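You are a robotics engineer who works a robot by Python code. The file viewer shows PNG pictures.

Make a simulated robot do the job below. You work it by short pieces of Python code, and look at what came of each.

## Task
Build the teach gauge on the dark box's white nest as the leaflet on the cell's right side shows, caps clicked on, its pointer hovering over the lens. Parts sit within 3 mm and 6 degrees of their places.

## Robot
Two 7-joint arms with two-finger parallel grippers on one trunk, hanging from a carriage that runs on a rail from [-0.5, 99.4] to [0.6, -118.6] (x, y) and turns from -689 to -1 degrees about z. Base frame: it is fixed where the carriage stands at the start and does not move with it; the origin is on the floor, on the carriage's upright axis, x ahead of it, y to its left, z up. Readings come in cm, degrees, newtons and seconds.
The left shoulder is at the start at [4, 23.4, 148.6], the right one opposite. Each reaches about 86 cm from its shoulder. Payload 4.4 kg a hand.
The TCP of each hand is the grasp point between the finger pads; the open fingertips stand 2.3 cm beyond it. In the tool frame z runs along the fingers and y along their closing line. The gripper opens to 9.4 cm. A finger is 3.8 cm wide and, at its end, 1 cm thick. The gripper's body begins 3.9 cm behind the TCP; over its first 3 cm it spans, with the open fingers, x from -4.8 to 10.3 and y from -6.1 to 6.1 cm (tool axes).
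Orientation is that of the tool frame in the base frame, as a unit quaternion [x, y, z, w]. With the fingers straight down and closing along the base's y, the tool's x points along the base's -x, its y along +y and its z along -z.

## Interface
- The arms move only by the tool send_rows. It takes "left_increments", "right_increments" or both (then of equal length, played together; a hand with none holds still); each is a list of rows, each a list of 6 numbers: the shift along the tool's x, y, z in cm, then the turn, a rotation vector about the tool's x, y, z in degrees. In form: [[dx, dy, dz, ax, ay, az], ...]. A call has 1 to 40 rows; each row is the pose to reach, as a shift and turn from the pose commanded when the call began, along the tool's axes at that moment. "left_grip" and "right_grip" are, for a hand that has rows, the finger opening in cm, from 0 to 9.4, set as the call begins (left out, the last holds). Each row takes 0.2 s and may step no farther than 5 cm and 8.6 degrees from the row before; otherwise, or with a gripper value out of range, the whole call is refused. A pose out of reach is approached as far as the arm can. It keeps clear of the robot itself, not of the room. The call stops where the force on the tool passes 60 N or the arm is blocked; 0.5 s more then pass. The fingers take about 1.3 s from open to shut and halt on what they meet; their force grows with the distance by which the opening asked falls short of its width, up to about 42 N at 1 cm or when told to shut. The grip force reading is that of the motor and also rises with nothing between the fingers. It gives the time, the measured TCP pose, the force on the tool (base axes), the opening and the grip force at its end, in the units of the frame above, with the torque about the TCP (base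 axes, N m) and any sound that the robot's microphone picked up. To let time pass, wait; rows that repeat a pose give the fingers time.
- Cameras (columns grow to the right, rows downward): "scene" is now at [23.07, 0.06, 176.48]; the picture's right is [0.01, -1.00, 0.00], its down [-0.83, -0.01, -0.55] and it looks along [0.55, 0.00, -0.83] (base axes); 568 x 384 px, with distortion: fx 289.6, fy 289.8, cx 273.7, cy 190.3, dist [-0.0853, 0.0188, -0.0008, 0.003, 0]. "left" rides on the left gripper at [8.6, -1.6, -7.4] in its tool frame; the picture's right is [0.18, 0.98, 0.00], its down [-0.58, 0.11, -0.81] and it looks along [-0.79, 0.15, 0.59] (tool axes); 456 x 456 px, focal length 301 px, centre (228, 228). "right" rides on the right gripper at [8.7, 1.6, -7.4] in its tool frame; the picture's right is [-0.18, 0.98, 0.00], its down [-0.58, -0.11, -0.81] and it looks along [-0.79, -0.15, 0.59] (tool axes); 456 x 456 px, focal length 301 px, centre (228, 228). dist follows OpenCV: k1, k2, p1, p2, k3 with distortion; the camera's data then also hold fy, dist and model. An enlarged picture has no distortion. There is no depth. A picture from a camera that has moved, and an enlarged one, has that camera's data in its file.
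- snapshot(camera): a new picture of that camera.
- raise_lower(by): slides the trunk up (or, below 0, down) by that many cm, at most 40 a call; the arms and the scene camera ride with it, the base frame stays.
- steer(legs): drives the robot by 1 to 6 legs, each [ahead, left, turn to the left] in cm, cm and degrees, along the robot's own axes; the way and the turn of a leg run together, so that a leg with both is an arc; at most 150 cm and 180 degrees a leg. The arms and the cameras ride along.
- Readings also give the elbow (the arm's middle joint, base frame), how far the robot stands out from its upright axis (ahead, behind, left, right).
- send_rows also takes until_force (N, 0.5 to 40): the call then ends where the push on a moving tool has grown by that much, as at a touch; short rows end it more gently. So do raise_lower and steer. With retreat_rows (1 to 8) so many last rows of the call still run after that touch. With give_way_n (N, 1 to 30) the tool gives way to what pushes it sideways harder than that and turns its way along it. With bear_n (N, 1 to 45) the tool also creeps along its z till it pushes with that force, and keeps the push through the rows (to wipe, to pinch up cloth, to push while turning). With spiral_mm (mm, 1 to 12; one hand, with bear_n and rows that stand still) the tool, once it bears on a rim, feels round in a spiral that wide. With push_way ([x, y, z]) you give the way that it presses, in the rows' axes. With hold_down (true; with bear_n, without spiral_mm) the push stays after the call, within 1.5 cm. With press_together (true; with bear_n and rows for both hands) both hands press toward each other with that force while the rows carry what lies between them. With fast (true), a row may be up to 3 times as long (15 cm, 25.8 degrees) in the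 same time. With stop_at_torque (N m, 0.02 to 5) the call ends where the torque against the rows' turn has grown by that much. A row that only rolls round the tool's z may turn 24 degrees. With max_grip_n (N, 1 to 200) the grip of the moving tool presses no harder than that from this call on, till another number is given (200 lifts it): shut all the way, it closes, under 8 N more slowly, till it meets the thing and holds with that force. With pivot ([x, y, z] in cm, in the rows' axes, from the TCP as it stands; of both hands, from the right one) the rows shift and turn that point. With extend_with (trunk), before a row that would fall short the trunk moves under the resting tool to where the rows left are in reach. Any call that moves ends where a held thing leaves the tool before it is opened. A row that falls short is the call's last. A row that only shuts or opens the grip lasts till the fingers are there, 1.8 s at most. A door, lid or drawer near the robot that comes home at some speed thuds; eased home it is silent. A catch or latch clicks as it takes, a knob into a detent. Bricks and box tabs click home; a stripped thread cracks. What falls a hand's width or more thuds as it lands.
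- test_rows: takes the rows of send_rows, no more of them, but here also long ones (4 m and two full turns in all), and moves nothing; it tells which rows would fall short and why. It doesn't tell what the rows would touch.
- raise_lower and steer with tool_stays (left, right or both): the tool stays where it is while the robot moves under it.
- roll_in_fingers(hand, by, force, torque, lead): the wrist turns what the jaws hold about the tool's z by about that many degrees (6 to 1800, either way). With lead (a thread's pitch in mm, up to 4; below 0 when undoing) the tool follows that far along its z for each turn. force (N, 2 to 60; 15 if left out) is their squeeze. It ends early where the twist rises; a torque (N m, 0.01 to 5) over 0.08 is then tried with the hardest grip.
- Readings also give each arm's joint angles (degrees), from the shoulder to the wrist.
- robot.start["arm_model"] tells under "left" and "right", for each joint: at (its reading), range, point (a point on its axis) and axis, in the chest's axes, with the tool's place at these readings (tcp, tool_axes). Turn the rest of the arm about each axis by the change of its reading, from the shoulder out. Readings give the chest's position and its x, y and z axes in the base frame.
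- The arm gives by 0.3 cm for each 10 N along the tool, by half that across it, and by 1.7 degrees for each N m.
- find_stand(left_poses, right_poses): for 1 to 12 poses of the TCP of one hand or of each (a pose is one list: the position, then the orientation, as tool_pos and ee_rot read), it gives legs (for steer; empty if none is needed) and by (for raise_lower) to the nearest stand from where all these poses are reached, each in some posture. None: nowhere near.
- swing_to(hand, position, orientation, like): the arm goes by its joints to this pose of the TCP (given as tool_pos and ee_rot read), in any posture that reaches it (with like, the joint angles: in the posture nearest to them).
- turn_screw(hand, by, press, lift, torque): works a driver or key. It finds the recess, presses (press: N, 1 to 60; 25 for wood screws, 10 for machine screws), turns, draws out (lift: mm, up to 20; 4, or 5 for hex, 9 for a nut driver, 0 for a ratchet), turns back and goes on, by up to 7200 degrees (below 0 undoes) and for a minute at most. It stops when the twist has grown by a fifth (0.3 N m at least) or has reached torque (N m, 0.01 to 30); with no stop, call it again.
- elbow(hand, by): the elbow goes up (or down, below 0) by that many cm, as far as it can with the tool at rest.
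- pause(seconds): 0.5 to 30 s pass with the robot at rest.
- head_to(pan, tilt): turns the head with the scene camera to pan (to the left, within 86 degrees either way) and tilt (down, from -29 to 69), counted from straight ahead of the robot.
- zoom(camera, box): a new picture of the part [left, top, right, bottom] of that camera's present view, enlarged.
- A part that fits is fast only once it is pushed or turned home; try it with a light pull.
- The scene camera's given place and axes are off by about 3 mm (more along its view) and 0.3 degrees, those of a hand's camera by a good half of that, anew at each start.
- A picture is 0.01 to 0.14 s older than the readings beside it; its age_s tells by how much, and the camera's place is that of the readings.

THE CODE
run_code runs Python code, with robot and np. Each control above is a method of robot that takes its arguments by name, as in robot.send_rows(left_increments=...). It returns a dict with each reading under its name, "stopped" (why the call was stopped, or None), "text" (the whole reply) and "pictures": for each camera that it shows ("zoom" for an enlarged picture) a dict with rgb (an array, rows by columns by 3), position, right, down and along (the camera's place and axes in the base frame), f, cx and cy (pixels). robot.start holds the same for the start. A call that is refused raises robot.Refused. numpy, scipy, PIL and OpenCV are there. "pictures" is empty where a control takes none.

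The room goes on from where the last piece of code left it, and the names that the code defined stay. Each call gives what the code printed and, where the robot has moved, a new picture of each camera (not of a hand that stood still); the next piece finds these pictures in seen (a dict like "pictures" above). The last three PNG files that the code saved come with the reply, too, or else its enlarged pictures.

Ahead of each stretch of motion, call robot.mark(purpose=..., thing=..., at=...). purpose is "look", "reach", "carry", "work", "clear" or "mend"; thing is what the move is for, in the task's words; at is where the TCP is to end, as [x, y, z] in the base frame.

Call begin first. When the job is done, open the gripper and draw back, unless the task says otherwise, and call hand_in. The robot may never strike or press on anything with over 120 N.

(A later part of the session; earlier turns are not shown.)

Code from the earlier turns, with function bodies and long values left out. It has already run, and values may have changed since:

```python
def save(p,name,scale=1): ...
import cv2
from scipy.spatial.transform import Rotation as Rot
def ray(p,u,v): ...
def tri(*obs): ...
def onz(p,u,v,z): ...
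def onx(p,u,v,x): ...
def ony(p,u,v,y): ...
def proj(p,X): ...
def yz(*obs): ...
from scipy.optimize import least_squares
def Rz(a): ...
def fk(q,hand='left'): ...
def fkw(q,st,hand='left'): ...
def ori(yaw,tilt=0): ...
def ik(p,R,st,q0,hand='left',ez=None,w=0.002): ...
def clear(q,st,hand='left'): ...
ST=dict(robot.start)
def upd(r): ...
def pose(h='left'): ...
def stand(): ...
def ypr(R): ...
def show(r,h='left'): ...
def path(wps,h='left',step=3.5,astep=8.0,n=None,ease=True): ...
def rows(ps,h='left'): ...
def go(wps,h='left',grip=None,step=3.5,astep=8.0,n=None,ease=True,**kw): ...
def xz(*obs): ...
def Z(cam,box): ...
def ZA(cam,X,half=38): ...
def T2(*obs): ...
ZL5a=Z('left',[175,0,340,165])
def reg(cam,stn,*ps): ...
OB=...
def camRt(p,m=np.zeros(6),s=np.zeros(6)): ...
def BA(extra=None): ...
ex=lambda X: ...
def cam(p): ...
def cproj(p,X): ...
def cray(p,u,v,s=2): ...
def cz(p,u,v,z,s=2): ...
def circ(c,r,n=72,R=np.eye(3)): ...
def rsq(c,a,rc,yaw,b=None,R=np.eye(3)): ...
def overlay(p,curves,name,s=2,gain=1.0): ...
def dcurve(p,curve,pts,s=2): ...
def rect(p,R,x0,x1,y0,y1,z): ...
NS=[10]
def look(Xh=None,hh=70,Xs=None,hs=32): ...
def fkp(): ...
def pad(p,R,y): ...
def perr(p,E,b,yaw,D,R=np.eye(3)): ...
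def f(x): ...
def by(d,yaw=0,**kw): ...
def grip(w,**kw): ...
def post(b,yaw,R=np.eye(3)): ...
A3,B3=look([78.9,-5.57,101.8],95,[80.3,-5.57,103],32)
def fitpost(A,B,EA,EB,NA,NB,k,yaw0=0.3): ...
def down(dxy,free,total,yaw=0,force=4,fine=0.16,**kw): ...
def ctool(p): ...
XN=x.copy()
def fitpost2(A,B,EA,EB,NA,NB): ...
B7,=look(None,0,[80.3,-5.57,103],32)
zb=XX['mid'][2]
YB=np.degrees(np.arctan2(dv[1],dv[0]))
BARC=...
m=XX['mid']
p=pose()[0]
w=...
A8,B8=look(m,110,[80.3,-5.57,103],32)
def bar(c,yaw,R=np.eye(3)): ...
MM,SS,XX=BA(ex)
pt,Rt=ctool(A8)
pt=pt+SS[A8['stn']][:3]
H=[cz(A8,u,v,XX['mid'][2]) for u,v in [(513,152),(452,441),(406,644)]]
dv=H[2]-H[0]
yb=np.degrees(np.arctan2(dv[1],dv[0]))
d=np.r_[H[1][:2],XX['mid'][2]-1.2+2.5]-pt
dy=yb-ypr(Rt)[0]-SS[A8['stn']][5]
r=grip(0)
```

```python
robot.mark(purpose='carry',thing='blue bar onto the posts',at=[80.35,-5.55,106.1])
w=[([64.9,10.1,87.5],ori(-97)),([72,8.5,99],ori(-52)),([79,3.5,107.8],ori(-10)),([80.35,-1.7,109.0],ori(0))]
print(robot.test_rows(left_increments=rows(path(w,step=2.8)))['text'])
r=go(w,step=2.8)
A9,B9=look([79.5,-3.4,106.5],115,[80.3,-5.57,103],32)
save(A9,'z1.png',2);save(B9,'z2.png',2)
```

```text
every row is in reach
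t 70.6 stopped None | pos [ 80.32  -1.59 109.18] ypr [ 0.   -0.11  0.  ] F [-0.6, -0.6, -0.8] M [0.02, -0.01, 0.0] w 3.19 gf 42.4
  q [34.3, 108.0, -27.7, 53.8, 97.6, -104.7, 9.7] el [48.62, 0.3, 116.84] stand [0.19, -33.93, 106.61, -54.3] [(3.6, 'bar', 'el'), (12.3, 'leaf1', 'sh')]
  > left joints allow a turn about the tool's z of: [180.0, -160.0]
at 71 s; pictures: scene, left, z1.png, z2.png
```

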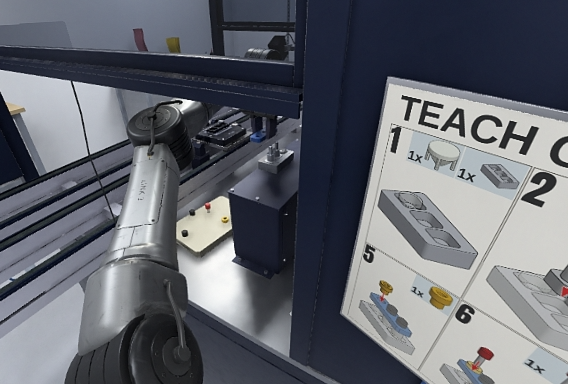

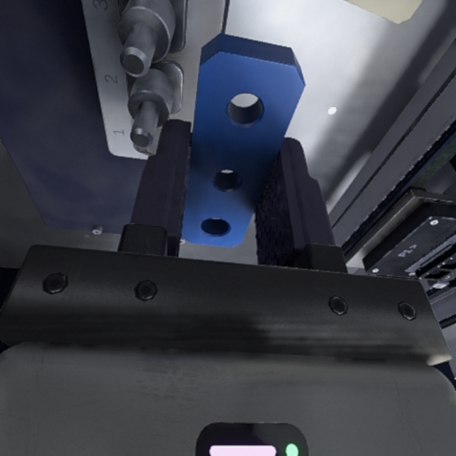

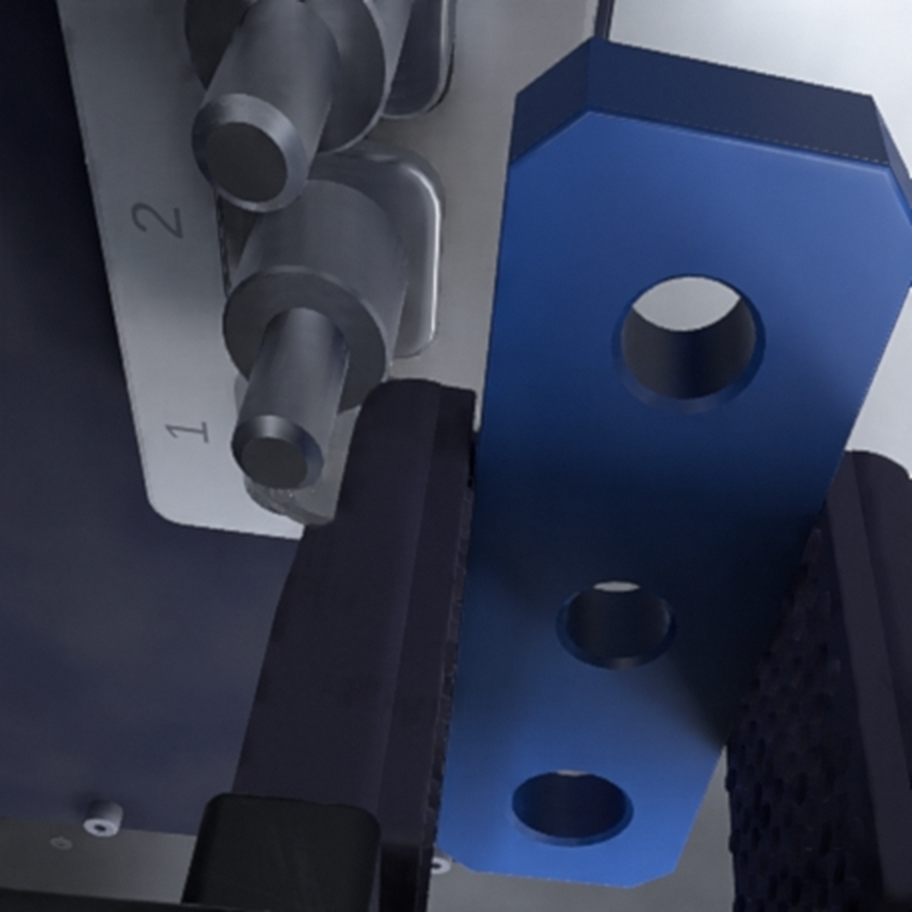

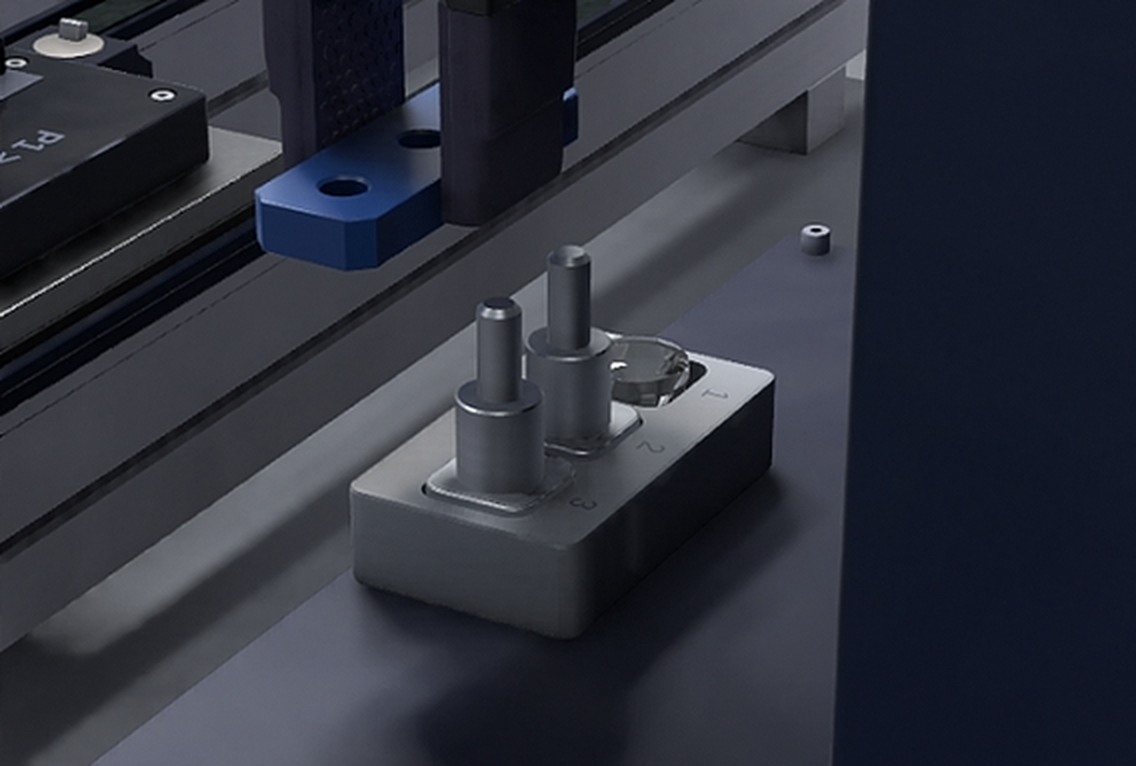

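```python
def f(x):
    SS[B9['stn']]=np.r_[x[:3],0,0,0]
    p3=np.r_[x[3:5],x[7]];p2=np.r_[x[5:7],x[7]];c=x[8:11];M=Rot.from_euler('ZYX',x[11:14],degrees=True).as_matrix();rh=x[14];e=[]
    e+=list(dcurve(A9,circ(p3,.355),[(205,157),(288,167),(240,123),(252,201)]))
    e+=list(dcurve(A9,circ(p2,.355),[(241,461),(309,464),(272,436),(277,488)]))
    e+=list(dcurve(A9,circ(p2-[0,0,2.24],.99),[(223,322),(388,345),(300,266)]))
    e+=list(dcurve(A9,circ(p3-[0,0,2.24],.99),[(184,28),(387,65),(350,143)]))
    e+=list(cproj(B9,p3)[0]*2-[498,303])+list(cproj(B9,p2)[0]*2-[569,251])
    e+=list(dcurve(A9,circ(c-M[:,0]*3.255,rh,R=M),[(611,343),(767,340),(692,272),(686,412)]))
    e+=list(dcurve(A9,circ(c,rh,R=M),[(557,622),(678,625),(618,579),(615,669)]))
    e+=list(dcurve(A9,circ(c+M[:,0]*3.255,x[15],R=M),[(512,805),(633,809),(573,770),(572,844)]))
    e+=list(cproj(B9,c-M[:,0]*3.255)[0]*2-[343,186])+list(cproj(B9,c)[0]*2-[422,138])
    for k,uv in [(7,(590,110)),(6,(508,167)),(4,(889,165))]: e+=list((cproj(A9,c+M@BARC[k])[0]*2-uv)/3)
    return e+list(x[:3]/.15)+[x[12]/.3,x[13]/.3]
s=least_squares(f,[0,0,0,77.1,-5.55,80.35,-5.55,105.8,80.35,-1.6,107.8,0,0,0,.65,.85]);x=s.x;f(x);print(x.round(3),s.fun.round(1))
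yp=np.degrees(np.arctan2(x[6]-x[4],x[5]-x[3]));print('pins yaw',yp,'pitch',np.hypot(x[6]-x[4],x[5]-x[3]))
midp=(x[3:5]+x[5:7])/2;tgt=midp+Rz(yp)[:2,0]*3.255/2
d=tgt-x[8:10];dy=yp-x[11];gap=x[10]-1.2-x[7];print(d,dy,gap)
PIN=dict(p3=np.r_[x[3:5],x[7]],p2=np.r_[x[5:7],x[7]])
```

```text
[-6.60000e-02 -8.00000e-03 -1.67000e-01  7.73490e+01 -5.40000e+00
  8.06110e+01 -5.28300e+00  1.05700e+02  8.03780e+01 -1.44200e+00
  1.07707e+02  8.35000e-01 -1.04700e+00 -8.09000e-01  6.37000e-01
  7.64000e-01] [ -0.3   1.7  -2.4  -1.2   1.7   1.6  -1.1   1.   -0.   -0.    1.7   1.1
  -0.9  -1.    1.5  -0.9   0.2  -1.   -2.1   4.1  -4.2   3.2   0.1  -1.2
  -1.5   2.6   1.   -1.6   1.3  -0.5   0.4   2.   -2.3  -0.1 -27.4  21.6
  25.5 -17.7   9.2  24.9  -0.4  -0.1  -1.1  -3.5  -2.7]
pins yaw 2.051850326150543 pitch 3.2641193061260623
[ 0.22810295 -3.84101849] 1.2168809820227202 0.8073489069752213
at 71 s; pictures: none, as the robot has not moved
```

```python
f0=f
_B=BARC.copy();BARC=BARC.copy();BARC[[7,6,4]]=_B[[6,7,5]]
s=least_squares(f0,x);x=s.x;f0(x);BARC=_B;print(x.round(3).tolist(),s.fun.round(1))
yp=np.degrees(np.arctan2(x[6]-x[4],x[5]-x[3]));print('pins yaw',yp,'pitch',np.hypot(x[6]-x[4],x[5]-x[3]))
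midp=(x[3:5]+x[5:7])/2;tgt=midp+Rz(yp)[:2,0]*3.255/2
d=tgt-x[8:10];dy=yp-x[11];gap=x[10]-1.2-x[7];print(d,dy,gap)
PIN=dict(p3=np.r_[x[3:5],x[7]],p2=np.r_[x[5:7],x[7]]);XB=x.copy()
print(ctool(A9)[0],pose()[0])
```

```text
[-0.083, 0.029, -0.08, 77.303, -5.382, 80.548, -5.266, 105.787, 80.299, -1.46, 107.816, 0.513, -0.05, 0.174, 0.632, 0.762] [-0.7  1.5 -2.7 -1.5  1.3  1.5 -0.7  0.1 -0.5 -0.8  0.9  0.5 -1.8 -1.2
  1.6 -0.2 -0.1 -0.1  0.3  0.3 -1.1  0.4 -0.2 -1.2  1.1  1.3 -1.3  0.2
  1.3  0.6  0.1 -0.  -1.7  0.4 -0.8  1.   0.2  2.1 -0.4  0.5 -0.6  0.2
 -0.5 -0.2  0.6]
pins yaw 2.058927447788734 pitch 3.2468869686526527
[ 0.25336294 -3.80587045] 1.5462107260108628 0.8291183589982012
[ 80.2627332   -1.55822809 109.21126776] [ 80.32  -1.59 109.18]
at 71 s; pictures: none, as the robot has not moved
```

```python
r=by([d[0],d[1],-0.25],yaw=1.3,step=1.3)
A10,B10=look([78.5,-5.4,106],115,[80.3,-5.57,103],32)
SS[B10['stn']]=np.r_[XB[:3]+B9['position']-B10['position'],0,0,0]
c=np.r_[tgt,XB[10]-0.25]
overlay(B10,bar(c,1.9)[:4]+[circ(PIN['p3']-[0,0,2.24],.99),circ(PIN['p2']-[0,0,2.24],.99)],'z2.png',gain=1.3);save(A10,'z1.png',2)
```

```text
t 72.0 stopped None | pos [ 80.51  -5.52 108.76] ypr [ 1.15 -0.34 -0.  ] F [-0.7, -1.3, -1.0] M [-0.01, 0.0, 0.0] w 3.19 gf 42.5
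  q [28.5, 108.8, -25.2, 58.2, 101.8, -102.1, 16.3] el [49.06, -0.36, 117.54] stand [0.17, -33.92, 106.61, -54.3] [(2.7, 'bar', 'el'), (12.3, 'leaf1', 'sh')]
  > left joints allow a turn about the tool's z of: [180.0, -160.0]
at 72 s; pictures: scene, left, z2.png, z1.png
```

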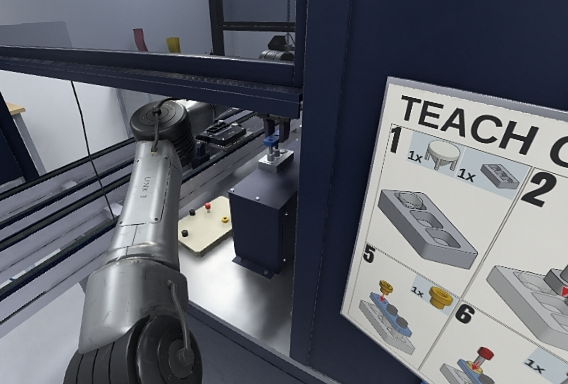

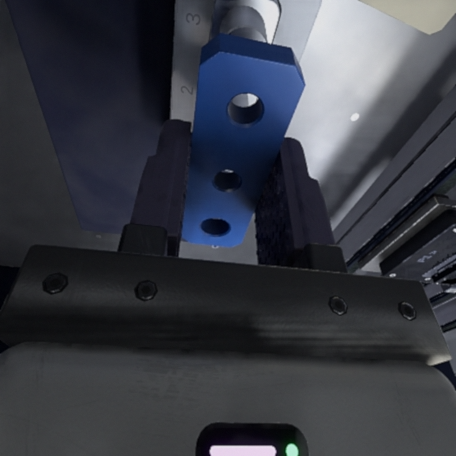

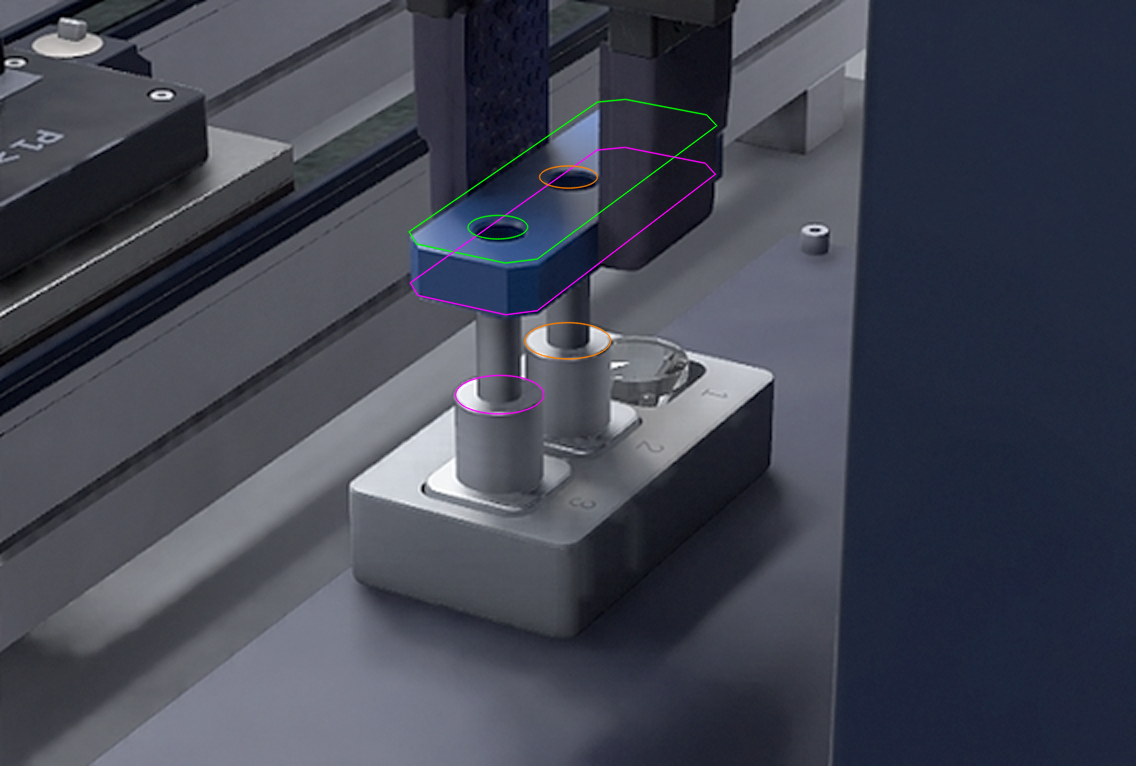

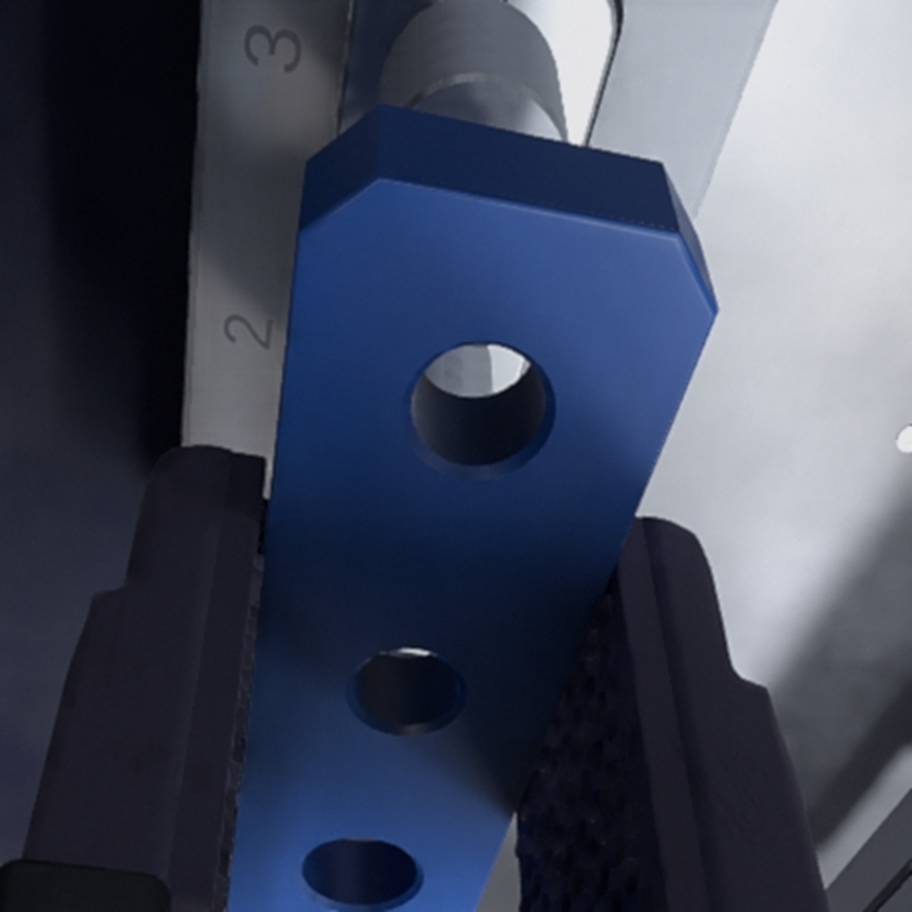

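```python
r=down([0,0.02],0.35,0.56+2.2+0.12,force=6)
A11,B11=look([78.5,-5.4,105],115,[80.3,-5.57,103],32)
save(A11,'z1.png',2);save(B11,'z2.png',2)
```

```text
t 75.9 stopped None | pos [ 80.39  -5.59 106.04] ypr [ 1.15 -0.23 -0.  ] F [0.6, -1.5, 2.4] M [-0.01, 0.09, -0.01] w 3.19 gf 41.9
  q [33.6, 108.1, -32.6, 61.0, 102.1, -99.1, 17.4] el [48.77, 0.67, 116.44] stand [0.19, -33.91, 106.61, -54.3] [(3.8, 'bar', 'el'), (12.3, 'leaf1', 'sh')]
  > left joints allow a turn about the tool's z of: [190.0, -160.0]
  moved [-0.12 -0.07 -2.72]
at 76 s; pictures: scene, left, z1.png, z2.png
```

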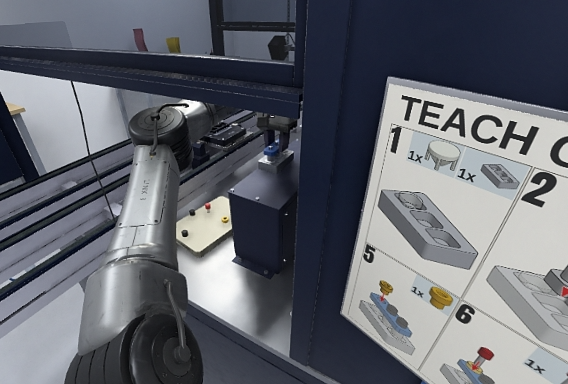

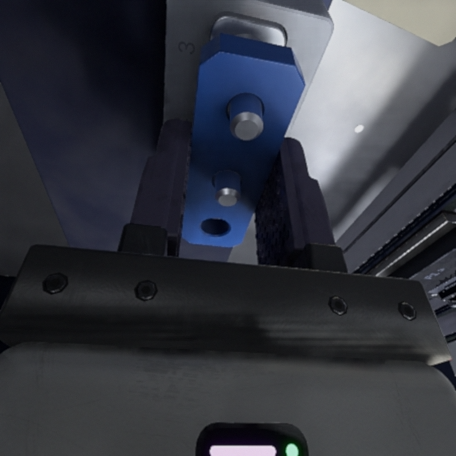

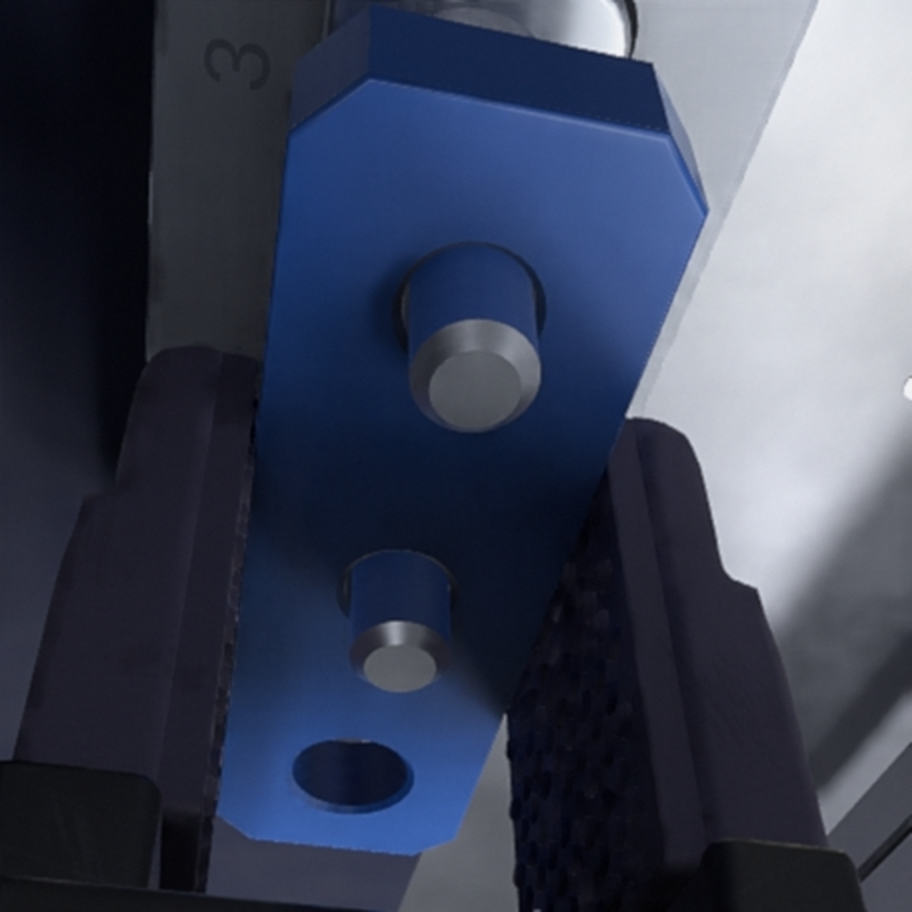

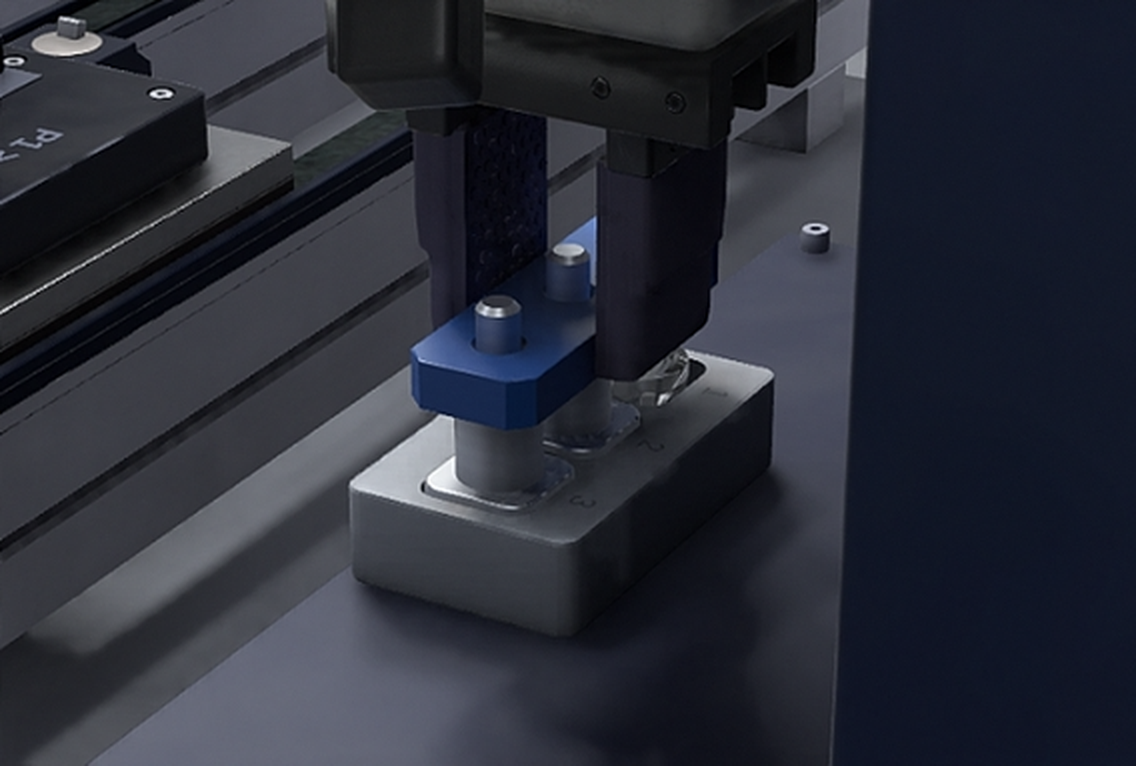

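```python
zn=XN[8]
eL=[cz(A3,u,v,zn-.05) for u,v in [(75,3),(244,635)]];eR=[cz(A3,u,v,zn-.05) for u,v in [(796,3),(756,660)]]
print([ (Rz(-XN[9])@(e-XN[6:9])).round(2) for e in eL+eR])
pt,Rt=ctool(A11);pt9,Rt9=ctool(A9);cb=pt+Rt@(Rt9.T@(XB[8:11]-pt9));zt=cb[2];zn=zt-1.2-(3.42-1.244)
eL=[cz(A11,u,v,zn-.05) for u,v in [(155,3),(147,350)]];eR=[cz(A11,u,v,zn-.05) for u,v in [(818,3),(642,402)]]
print(np.round(eL+eR,2),cb.round(2))
hs=[cz(A11,474,388,zt+1.0),cz(A11,400,667,zt+1.0),cz(A11,353,776,zt)];print(np.round(hs,2))
for h in hs: print(h[1]-np.mean([np.polyval(np.polyfit([e[0][0],e[1][0]],[e[0][1],e[1][1]],1),h[0]) for e in (eL,eR)]))
```

```text
[array([-4.64, -2.87, -0.05]), array([ 1.61, -2.9 , -0.05]), array([-4.06,  3.12, -0.05]), array([ 2.55,  3.15, -0.05])]
[[ 76.99  -8.44 101.25]
 [ 80.68  -8.38 101.25]
 [ 75.73  -2.48 101.25]
 [ 80.16  -2.47 101.25]] [ 80.59  -5.38 104.68]
[[ 77.33  -5.46 105.68]
 [ 80.6   -5.36 105.68]
 [ 83.83  -5.29 104.68]]
-0.010445152822905257
0.06462577265957314
0.10914345435089423
at 76 s; pictures: none, as the robot has not moved
```

```python
zn9=PIN['p3'][2]-5.621+1.244
print('A9 pocket2 edges',cz(A9,444,215,zn9).round(2),cz(A9,438,335,zn9).round(2),cz(A9,217,210,zn9).round(2),cz(A9,222,285,zn9).round(2),'p3 edge',cz(A9,457,10,zn9).round(2),cz(A9,453,70,zn9).round(2))
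print('A9 nest edges',cz(A9,58,5,zn9-.05).round(2),cz(A9,146,490,zn9-.05).round(2),cz(A9,599,5,zn9-.05).round(2),PIN)
Aw=Z('left',[140,0,350,210]);reg('left',NS[0],Aw)
overlay(Aw,[],'z1.png',gain=1.3)
overlay(A3,[rsq(XN[6:9],XN[10],XN[11],XN[9]),rsq(XN[6:9]-[0,0,.05],10.6,.5,XN[9],b=6.0)],'z2.png')
```

```text
A9 pocket2 edges [ 79.8   -3.86 101.41] [ 81.51  -3.82 101.41] [ 80.28  -6.72 101.41] [ 81.32  -6.74 101.41] p3 edge [ 77.43  -3.88 101.41] [ 78.06  -3.88 101.41]
A9 nest edges [ 78.25  -8.31 101.36] [ 85.14  -8.2  101.36] [ 77.1   -2.31 101.36] {'p3': array([ 77.30347571,  -5.38241461, 105.78675998]), 'p2': array([ 80.5482665 ,  -5.26576263, 105.78675998])}
at 76 s; pictures: z1.png, z2.png
```

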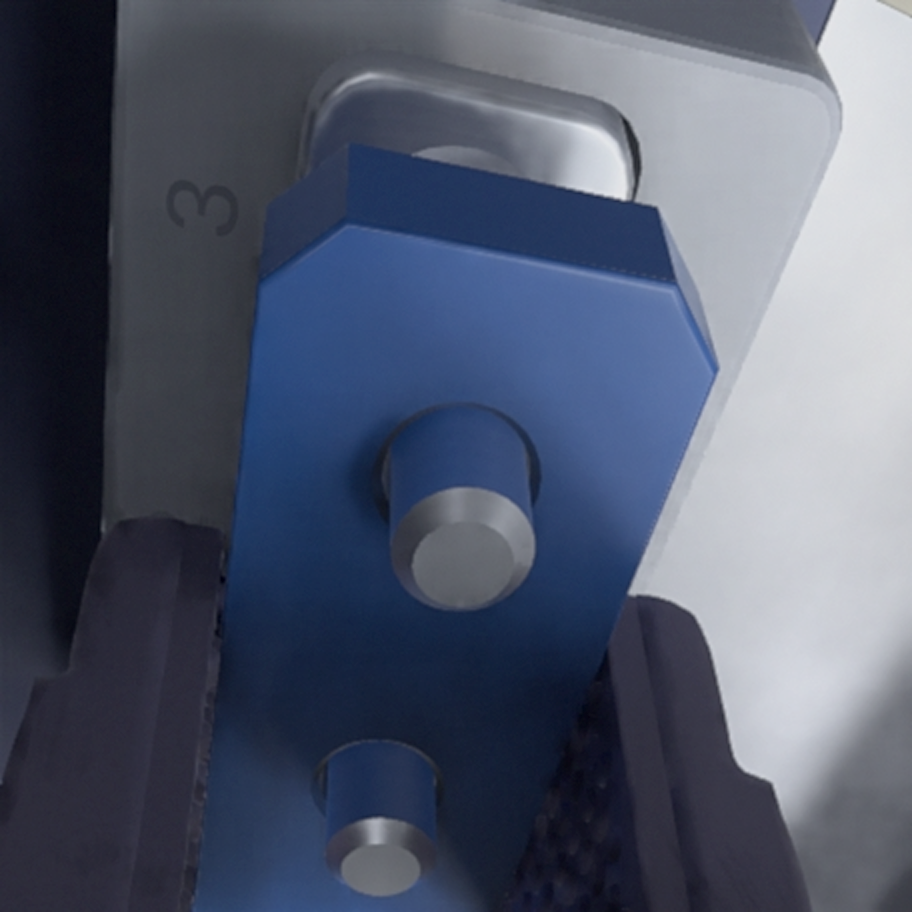

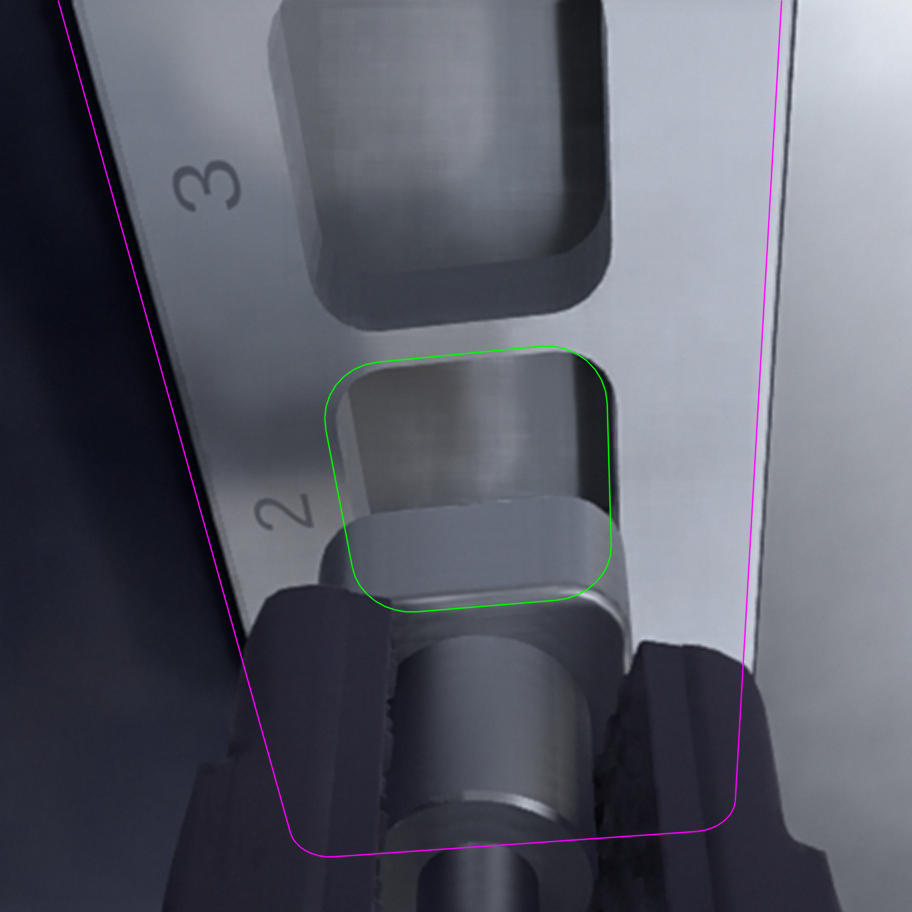

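```python
TPB=pose()[0].copy()
robot.mark(purpose='clear',thing='blue bar',at=[80.4,-5.55,108.8])
r=grip(4.3)
m=XX['cap1']
robot.mark(purpose='reach',thing='first cap',at=[float(m[0]),float(m[1]),82.4])
p=pose()[0]
w=[([p[0],p[1],108.6],None),([80.0,-3.5,108.9],ori(1)),([77.5,2.5,107.3],ori(0)),([66,9.5,96],ori(0)),([m[0],m[1],86],ori(0))]
print(robot.test_rows(left_increments=rows(path(w,step=2.8)))['text'])
print(np.array([p for p,_ in path(w,step=2.8)])[:6].round(2))
r=go(w,step=2.8)
A12,B12=look(m,60,[80.3,-5.57,103],32)
L12=robot.snapshot(camera='left')['pictures']['left'];reg('left',NS[0],L12)
save(A12,'z1.png',2);save(B12,'z2.png',2)
```

```text
t 76.7 stopped None | pos [ 80.5   -5.48 105.97] ypr [ 1.26 -0.11 -0.  ] F [0.2, 0.0, 0.4] M [0.01, 0.02, -0.01] w 4.28 gf 0.1
  q [33.7, 108.1, -32.8, 61.0, 102.1, -99.0, 17.4] el [48.77, 0.67, 116.44] stand [0.18, -33.91, 106.6, -54.3] [(3.8, 'bar', 'el'), (12.3, 'leaf1', 'sh')]
  > left_mean force: [-0.14, -0.29, 0.96]
  > right_mean force: [0.0, 0.12, 0.03]
  > left joints allow a turn about the tool's z of: [190.0, -160.0]
every row is in reach
[[ 8.0500e+01 -5.4800e+00  1.0724e+02]
 [ 8.0500e+01 -5.4600e+00  1.0864e+02]
 [ 7.9740e+01 -2.6700e+00  1.0886e+02]
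 [ 7.8780e+01  8.0000e-02  1.0829e+02]
 [ 7.7620e+01  2.3400e+00  1.0739e+02]
 [ 7.6200e+01  3.8600e+00  1.0629e+02]]
t 80.5 stopped None | pos [59.29 13.45 85.83] ypr [ 0.   -0.11 -0.11] F [-0.1, -0.3, -0.4] M [-0.01, -0.02, 0.01] w 4.28 gf 0.1
  q [74.4, 139.1, -100.2, 92.7, 101.7, -69.1, 4.6] el [28.1, 12.97, 112.95] stand [0.06, -33.93, 106.36, -54.3] [(4.1, 'cable', 'fa'), (10.6, 'box', 'wr')]
  > left joints allow a turn about the tool's z of: [170.0, -200.0]
at 81 s; pictures: scene, left, z1.png, z2.png
```

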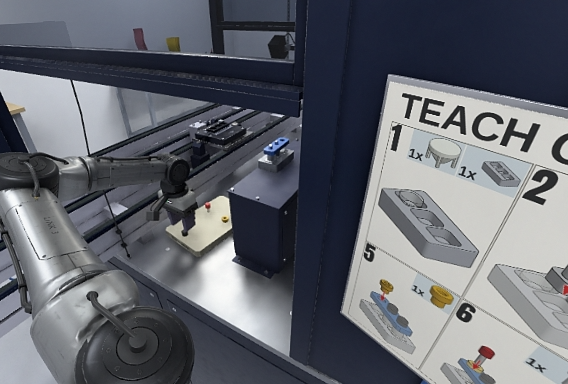

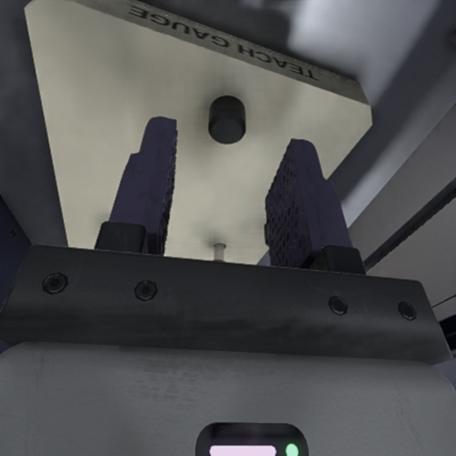

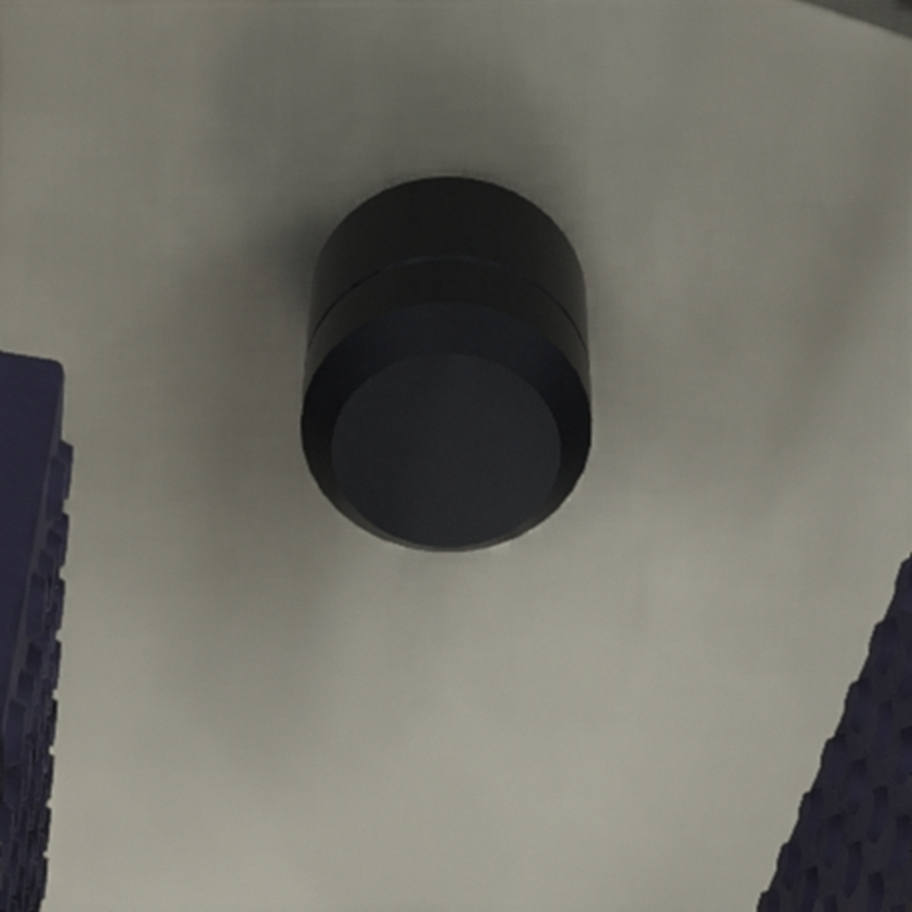

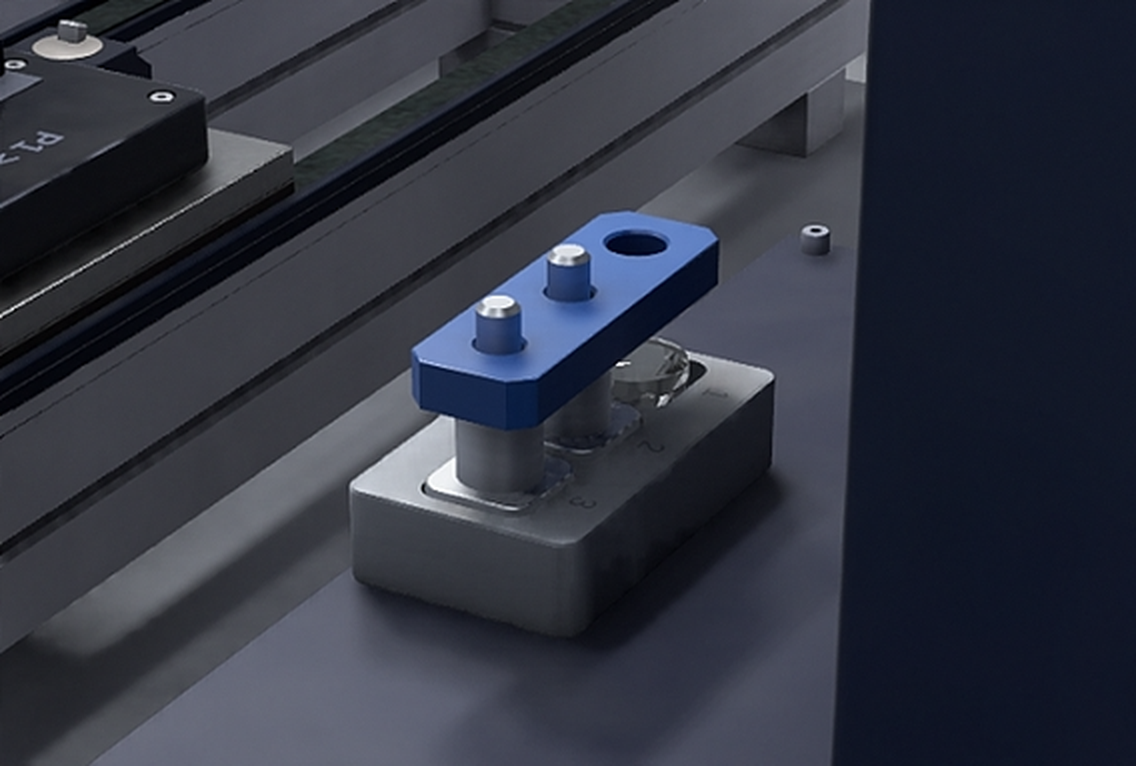

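```python
def cerr(p,E,b,D,R=np.eye(3)):
    h,r,rt,ch=D;b=np.array(b,float);z=R[:,2];e=[]
    C=dict(b=lambda:circ(b,r,R=R),c=lambda:circ(b+z*(h-ch),r,R=R),t=lambda:circ(b+z*h,rt,R=R))
    for k,v in E.items(): e+=list(dcurve(p,C[k](),v))
    return e
E=dict(b=[(450,176),(380,194),(330,238),(520,194),(570,244)],c=[(301,425),(592,430),(447,302),(330,502),(560,506),(446,551),(365,327),(535,329)],t=[(332,453),(560,455),(446,355),(446,547)])
s=least_squares(lambda x:cerr(A12,E,x[:3],x[3:])+[(x[2]+x[3]-XX['cap1'][2])/.1,(x[3]-1.6)/.05],[59.2,13.55,79.72,1.6,.9,.7,.2]);print(s.x.round(3),s.fun.std())
CD=s.x[3:];pt,Rt=ctool(A12);d=s.x[:3]+[0,0,2.62]-pt;print(d,pt,ypr(Rt))
assert np.abs(d[:2]).max()<0.5
r=by(d,step=1.5);assert r['stopped'] is None
r=grip(0)
A13,B13=look(XX['cap1']-[0,0,.5],60,XX['cap1']+[0,0,1],32)
overlay(A13,[],'z1.png',gain=1.6);save(B13,'z2.png',2)
```

```text
[59.228 13.591 79.736  1.567  0.897  0.697  0.209] 0.8200971411307255
[-0.08897372  0.03959421 -3.43075602] [59.31670424 13.55104681 85.78709376] [ 0.01 -0.21 -0.16]
t 81.9 stopped None | pos [59.11 13.58 82.46] ypr [ 0.   -0.11 -0.11] F [-0.8, -0.1, 0.0] M [0.02, -0.01, 0.01] w 4.28 gf 0.0
  q [76.7, 137.7, -105.1, 91.9, 100.1, -65.6, 4.8] el [28.97, 13.09, 111.41] stand [0.06, -33.92, 106.36, -54.3] [(4.0, 'cable', 'fa'), (8.3, 'conv', 'wr')]
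  > left joints allow a turn about the tool's z of: [170.0, -200.0]
t 82.9 stopped None | pos [59.12 13.58 82.47] ypr [ 0.   -0.11 -0.11] F [0.5, -0.3, -1.0] M [0.0, 0.01, -0.01] w 1.65 gf 41.7
  q [76.7, 137.7, -105.1, 91.9, 100.1, -65.6, 4.8] el [28.97, 13.09, 111.41] stand [0.07, -33.92, 106.36, -54.3] [(4.0, 'cable', 'fa'), (8.3, 'conv', 'wr')]
  > left_mean force: [-0.12, -0.12, 0.02]
  > right_mean force: [0.14, 0.0, -0.05]
  > left joints allow a turn about the tool's z of: [170.0, -200.0]
at 83 s; pictures: scene, left, z1.png, z2.png
```

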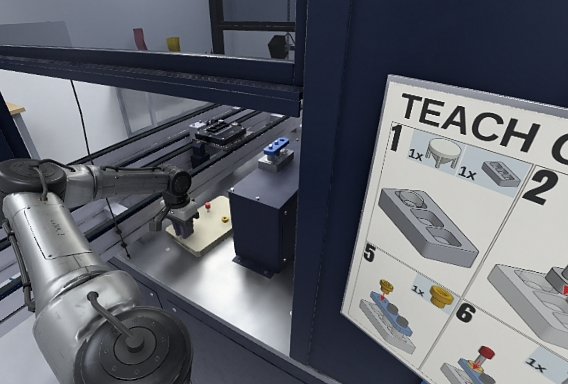

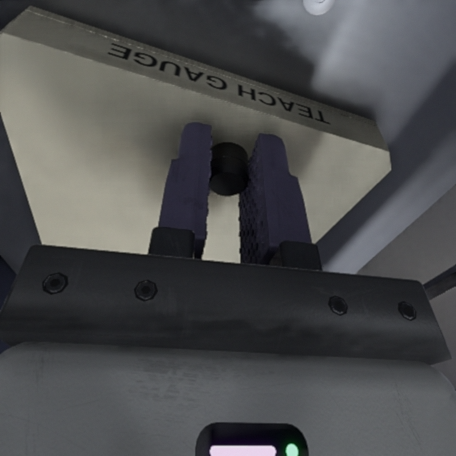

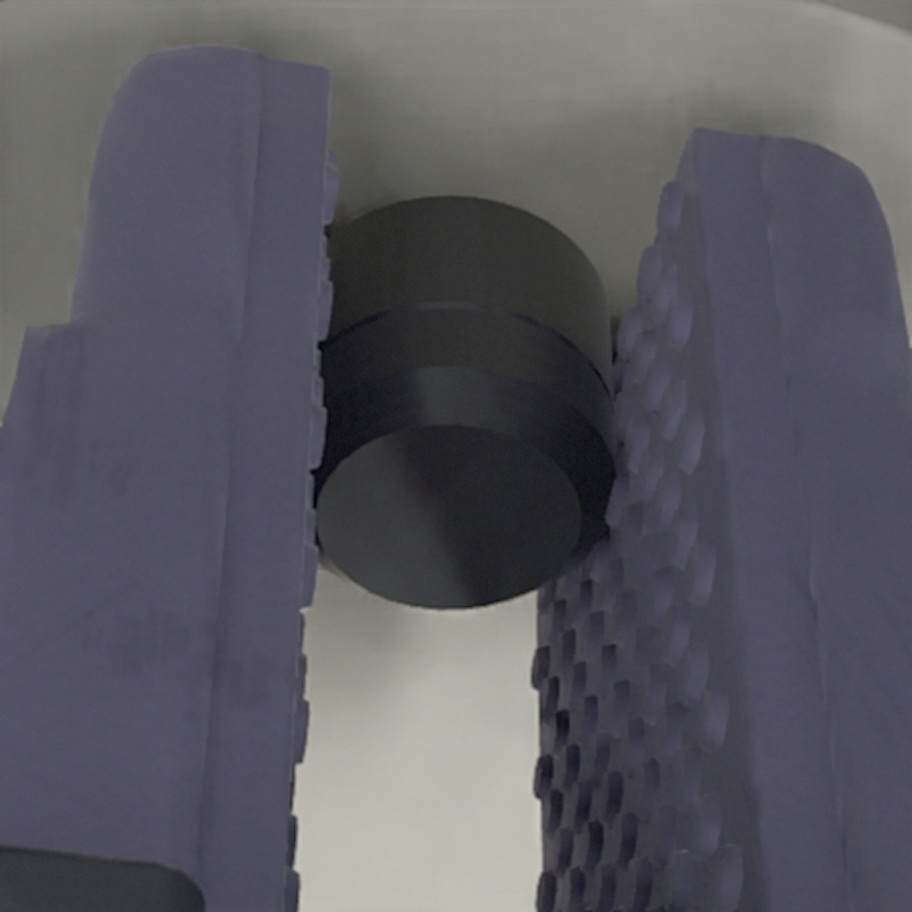

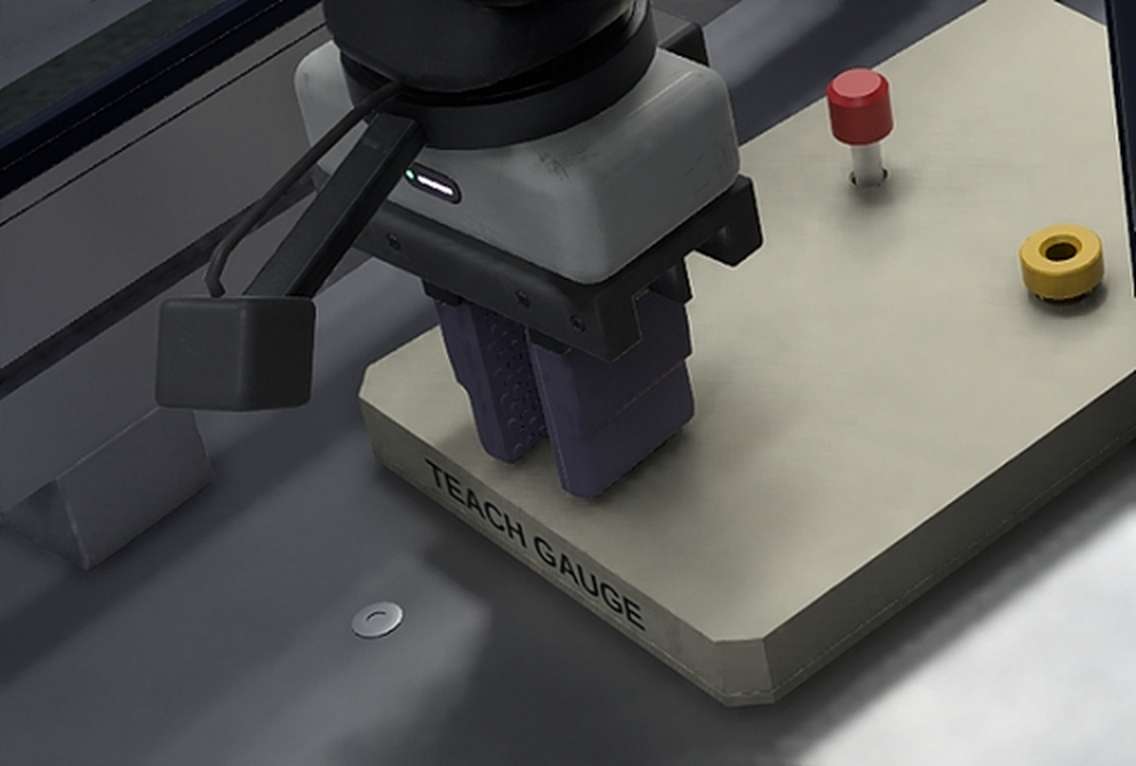

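```python
def sim(ps,q=None,p0=None):
    q=np.array(ST['left_joint angles']) if q is None else np.array(q);st=stand()
    off=fkw(q,st)[0]-(pose()[0] if p0 is None else p0);worst=[]
    for p,R in ps:
        q,e=ik(p+off,R,st,q);worst.append(clear(q,st)[0])
    print('pred q',q.round(1),'el',fkw(q,st)[2][3].round(1),'worst',min(worst),'err',round(e,2));return q
_S=dict(ST);ST['left_tool_pos']=[80.5,-5.48,105.97]
ps=path(w,step=2.8);ST.update(_S)
sim(ps,[33.7,108.1,-32.8,61,102.1,-99,17.4],np.array([80.5,-5.48,105.97]))
w=[([59.5,13.4,86.5],None),([66.5,9.5,96],ori(0)),([78,2.5,107.8],ori(0)),([80.45,-5.5,109.1],ori(0.5))]
sim(path(w,step=2.8))
```

```text
pred q [ 85.9 140.6 -97.9  92.9  92.7 -79.3   6.2] el [ 27.   13.6 107.9] worst (3.1, 'bar', 'el') err 0.0
pred q [ 16.3 116.6 -31.2  57.1 118.2 -93.6  11.8] el [ 48.2  -2.1 121.8] worst (-1.6, 'bar', 'el') err 0.0
at 83 s; pictures: none, as the robot has not moved
```

```python
def pathfrom(p,R,w,**k):
    _S=dict(ST);ST['left_tool_pos']=list(p);ST['left_ee_rot']=list(Rot.from_matrix(R).as_quat());ps=path(w,**k);ST.update(_S);return ps
LOG=[([85.3,140.5,-87.9,100.6,93.3,-88.5,14.8],[59.4,8.7,91.9],0,[([68,5.2,91.5],ori(0)),([76.45,3.95,89],ori(0))],[83.4,112.2,-90.3,68.6,94.7,-85.2,10.3]),
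([83.4,112.2,-90.3,68.6,94.7,-85.2,10.3],[76.4,4,89.05],0,[([76.56,3.95,84.25],ori(0))],[86.4,110.8,-99.8,67.1,96.4,-78.6,9.6]),
([86.4,110.8,-99.8,67.1,96.4,-78.6,9.6],[76.56,3.95,84.25],0,[([76.6,4.3,90],ori(0)),([77.0,4.2,101],ori(-4)),([78.2,1.8,107.6],ori(-10)),([80.32,-5.57,108.4],ori(-16.2))],[30.9,107.7,-25.5,58.9,99.8,-103.3,-0.3]),
([37.4,107.1,-36,62,100.9,-98.5,.8],[80.4,-5.5,104.6],-16,[([80.4,-5.58,108.7],None),([80.2,-3.5,109.2],None),([79.6,2.5,108.3],ori(-13)),([78.2,11,99],ori(-7)),([77.72,14.3,89],ori(-3.9))],[66.4,106.7,-90.3,41.4,111.7,-80.3,-17.2]),
([71.2,104.8,-102.8,40.6,117.3,-74.3,-18.6],[77.63,14.26,84.39],-4,[([77.55,14.1,89],None),([77.0,7.5,101.5],ori(-2.5)),([76.8,1.8,107.6],ori(-1)),([77.1,-5.58,108.2],ori(-0.1))],[43.5,112.4,-39.1,69.9,103.2,-101.4,20.4]),
([46.9,112.3,-46.9,72.7,104,-96.3,21.6],[77.2,-5.45,104.6],.4,[([77.2,-5.45,108.6],None),([76.6,-3.5,109.0],ori(-4)),([74.5,2.5,107.8],ori(-22)),([68,9,98],ori(-65)),([64.55,10.2,86.5],ori(-99))],[81.4,131.9,-96.8,88.3,96.5,-76.9,-89.5]),
([83.8,130.3,-103.2,86.9,95.3,-72.3,-89.9],[64.64,10.14,82.32],-99.3,[([64.9,10.1,87.5],ori(-97)),([72,8.5,99],ori(-52)),([79,3.5,107.8],ori(-10)),([80.35,-1.7,109.0],ori(0))],[34.3,108,-27.7,53.8,97.6,-104.7,9.7]),
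([34.3,108,-27.7,53.8,97.6,-104.7,9.7],[80.3,-1.65,109.1],0,[([80.5,-5.5,108.8],ori(1.2))],[28.5,108.8,-25.2,58.2,101.8,-102.1,16.3]),
([33.7,108.1,-32.8,61,102.1,-99,17.4],[80.5,-5.48,105.97],1.2,[([80.5,-5.48,108.6],None),([80.0,-3.5,108.9],ori(1)),([77.5,2.5,107.3],ori(0)),([66,9.5,96],ori(0)),([59.2,13.55,86],ori(0))],[74.4,139.1,-100.2,92.7,101.7,-69.1,4.6])]
STD=[0.14,-33.91,106.53,-54.3]
def simw(ps,q,p0,W,trace=None):
    q=np.array(q,float);off=fkw(q,STD)[0]-p0
    for p,R in ps:
        for g in (0.34,0.5,1,1):
            a,B,pts,axs=fkw(q,STD);J=np.r_[np.cross(axs,a-pts).T,axs.T]
            e=np.r_[p+off-a,cv2.Rodrigues(R@B.T)[0].ravel()]*g;Wi=np.diag(1/W)
            q=q+np.degrees(Wi@J.T@np.linalg.solve(J@Wi@J.T,e))
        if trace is not None:trace.append(q.copy())
    return q
PS=[pathfrom(p,ori(y),w_,step=2.8) for q0,p,y,w_,q1 in LOG]
def f(x):
    W=np.exp(np.r_[x,0]);return np.r_[[fkw(simw(ps,l[0],np.array(l[1]),W),STD)[2][3][2]-fkw(np.array(l[4]),STD)[2][3][2] for ps,l in zip(PS,LOG)],0.15*x]
s=least_squares(f,np.array([.5,.5,.3,.3,0,0]),max_nfev=12,diff_step=1e-3);WQ=np.exp(np.r_[s.x,0]);print(WQ.round(2),s.fun.round(2))
def sim(ps):
    tr=[];q=simw(ps,ST['left_joint angles'],pose()[0],WQ,tr)
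    print('pred q',q.round(1),'el',fkw(q,STD)[2][3].round(1),'worst',min(clear(t,STD)[0] for t in tr));return q
sim(path(w,step=2.8))
```

```text
[1.44 9.68 0.02 0.99 5.3  0.56 1.  ] [-0.13 -0.16 -3.24 -0.73  2.17  0.76 -0.54 -1.07 -1.62  0.05  0.34 -0.56
 -0.    0.25 -0.09]
pred q [  26.2  109.1  -23.4   57.1  102.4 -102.5   15.1] el [ 49.2  -0.7 117.7] worst (2.5, 'bar', 'el')
at 83 s; pictures: none, as the robot has not moved
```

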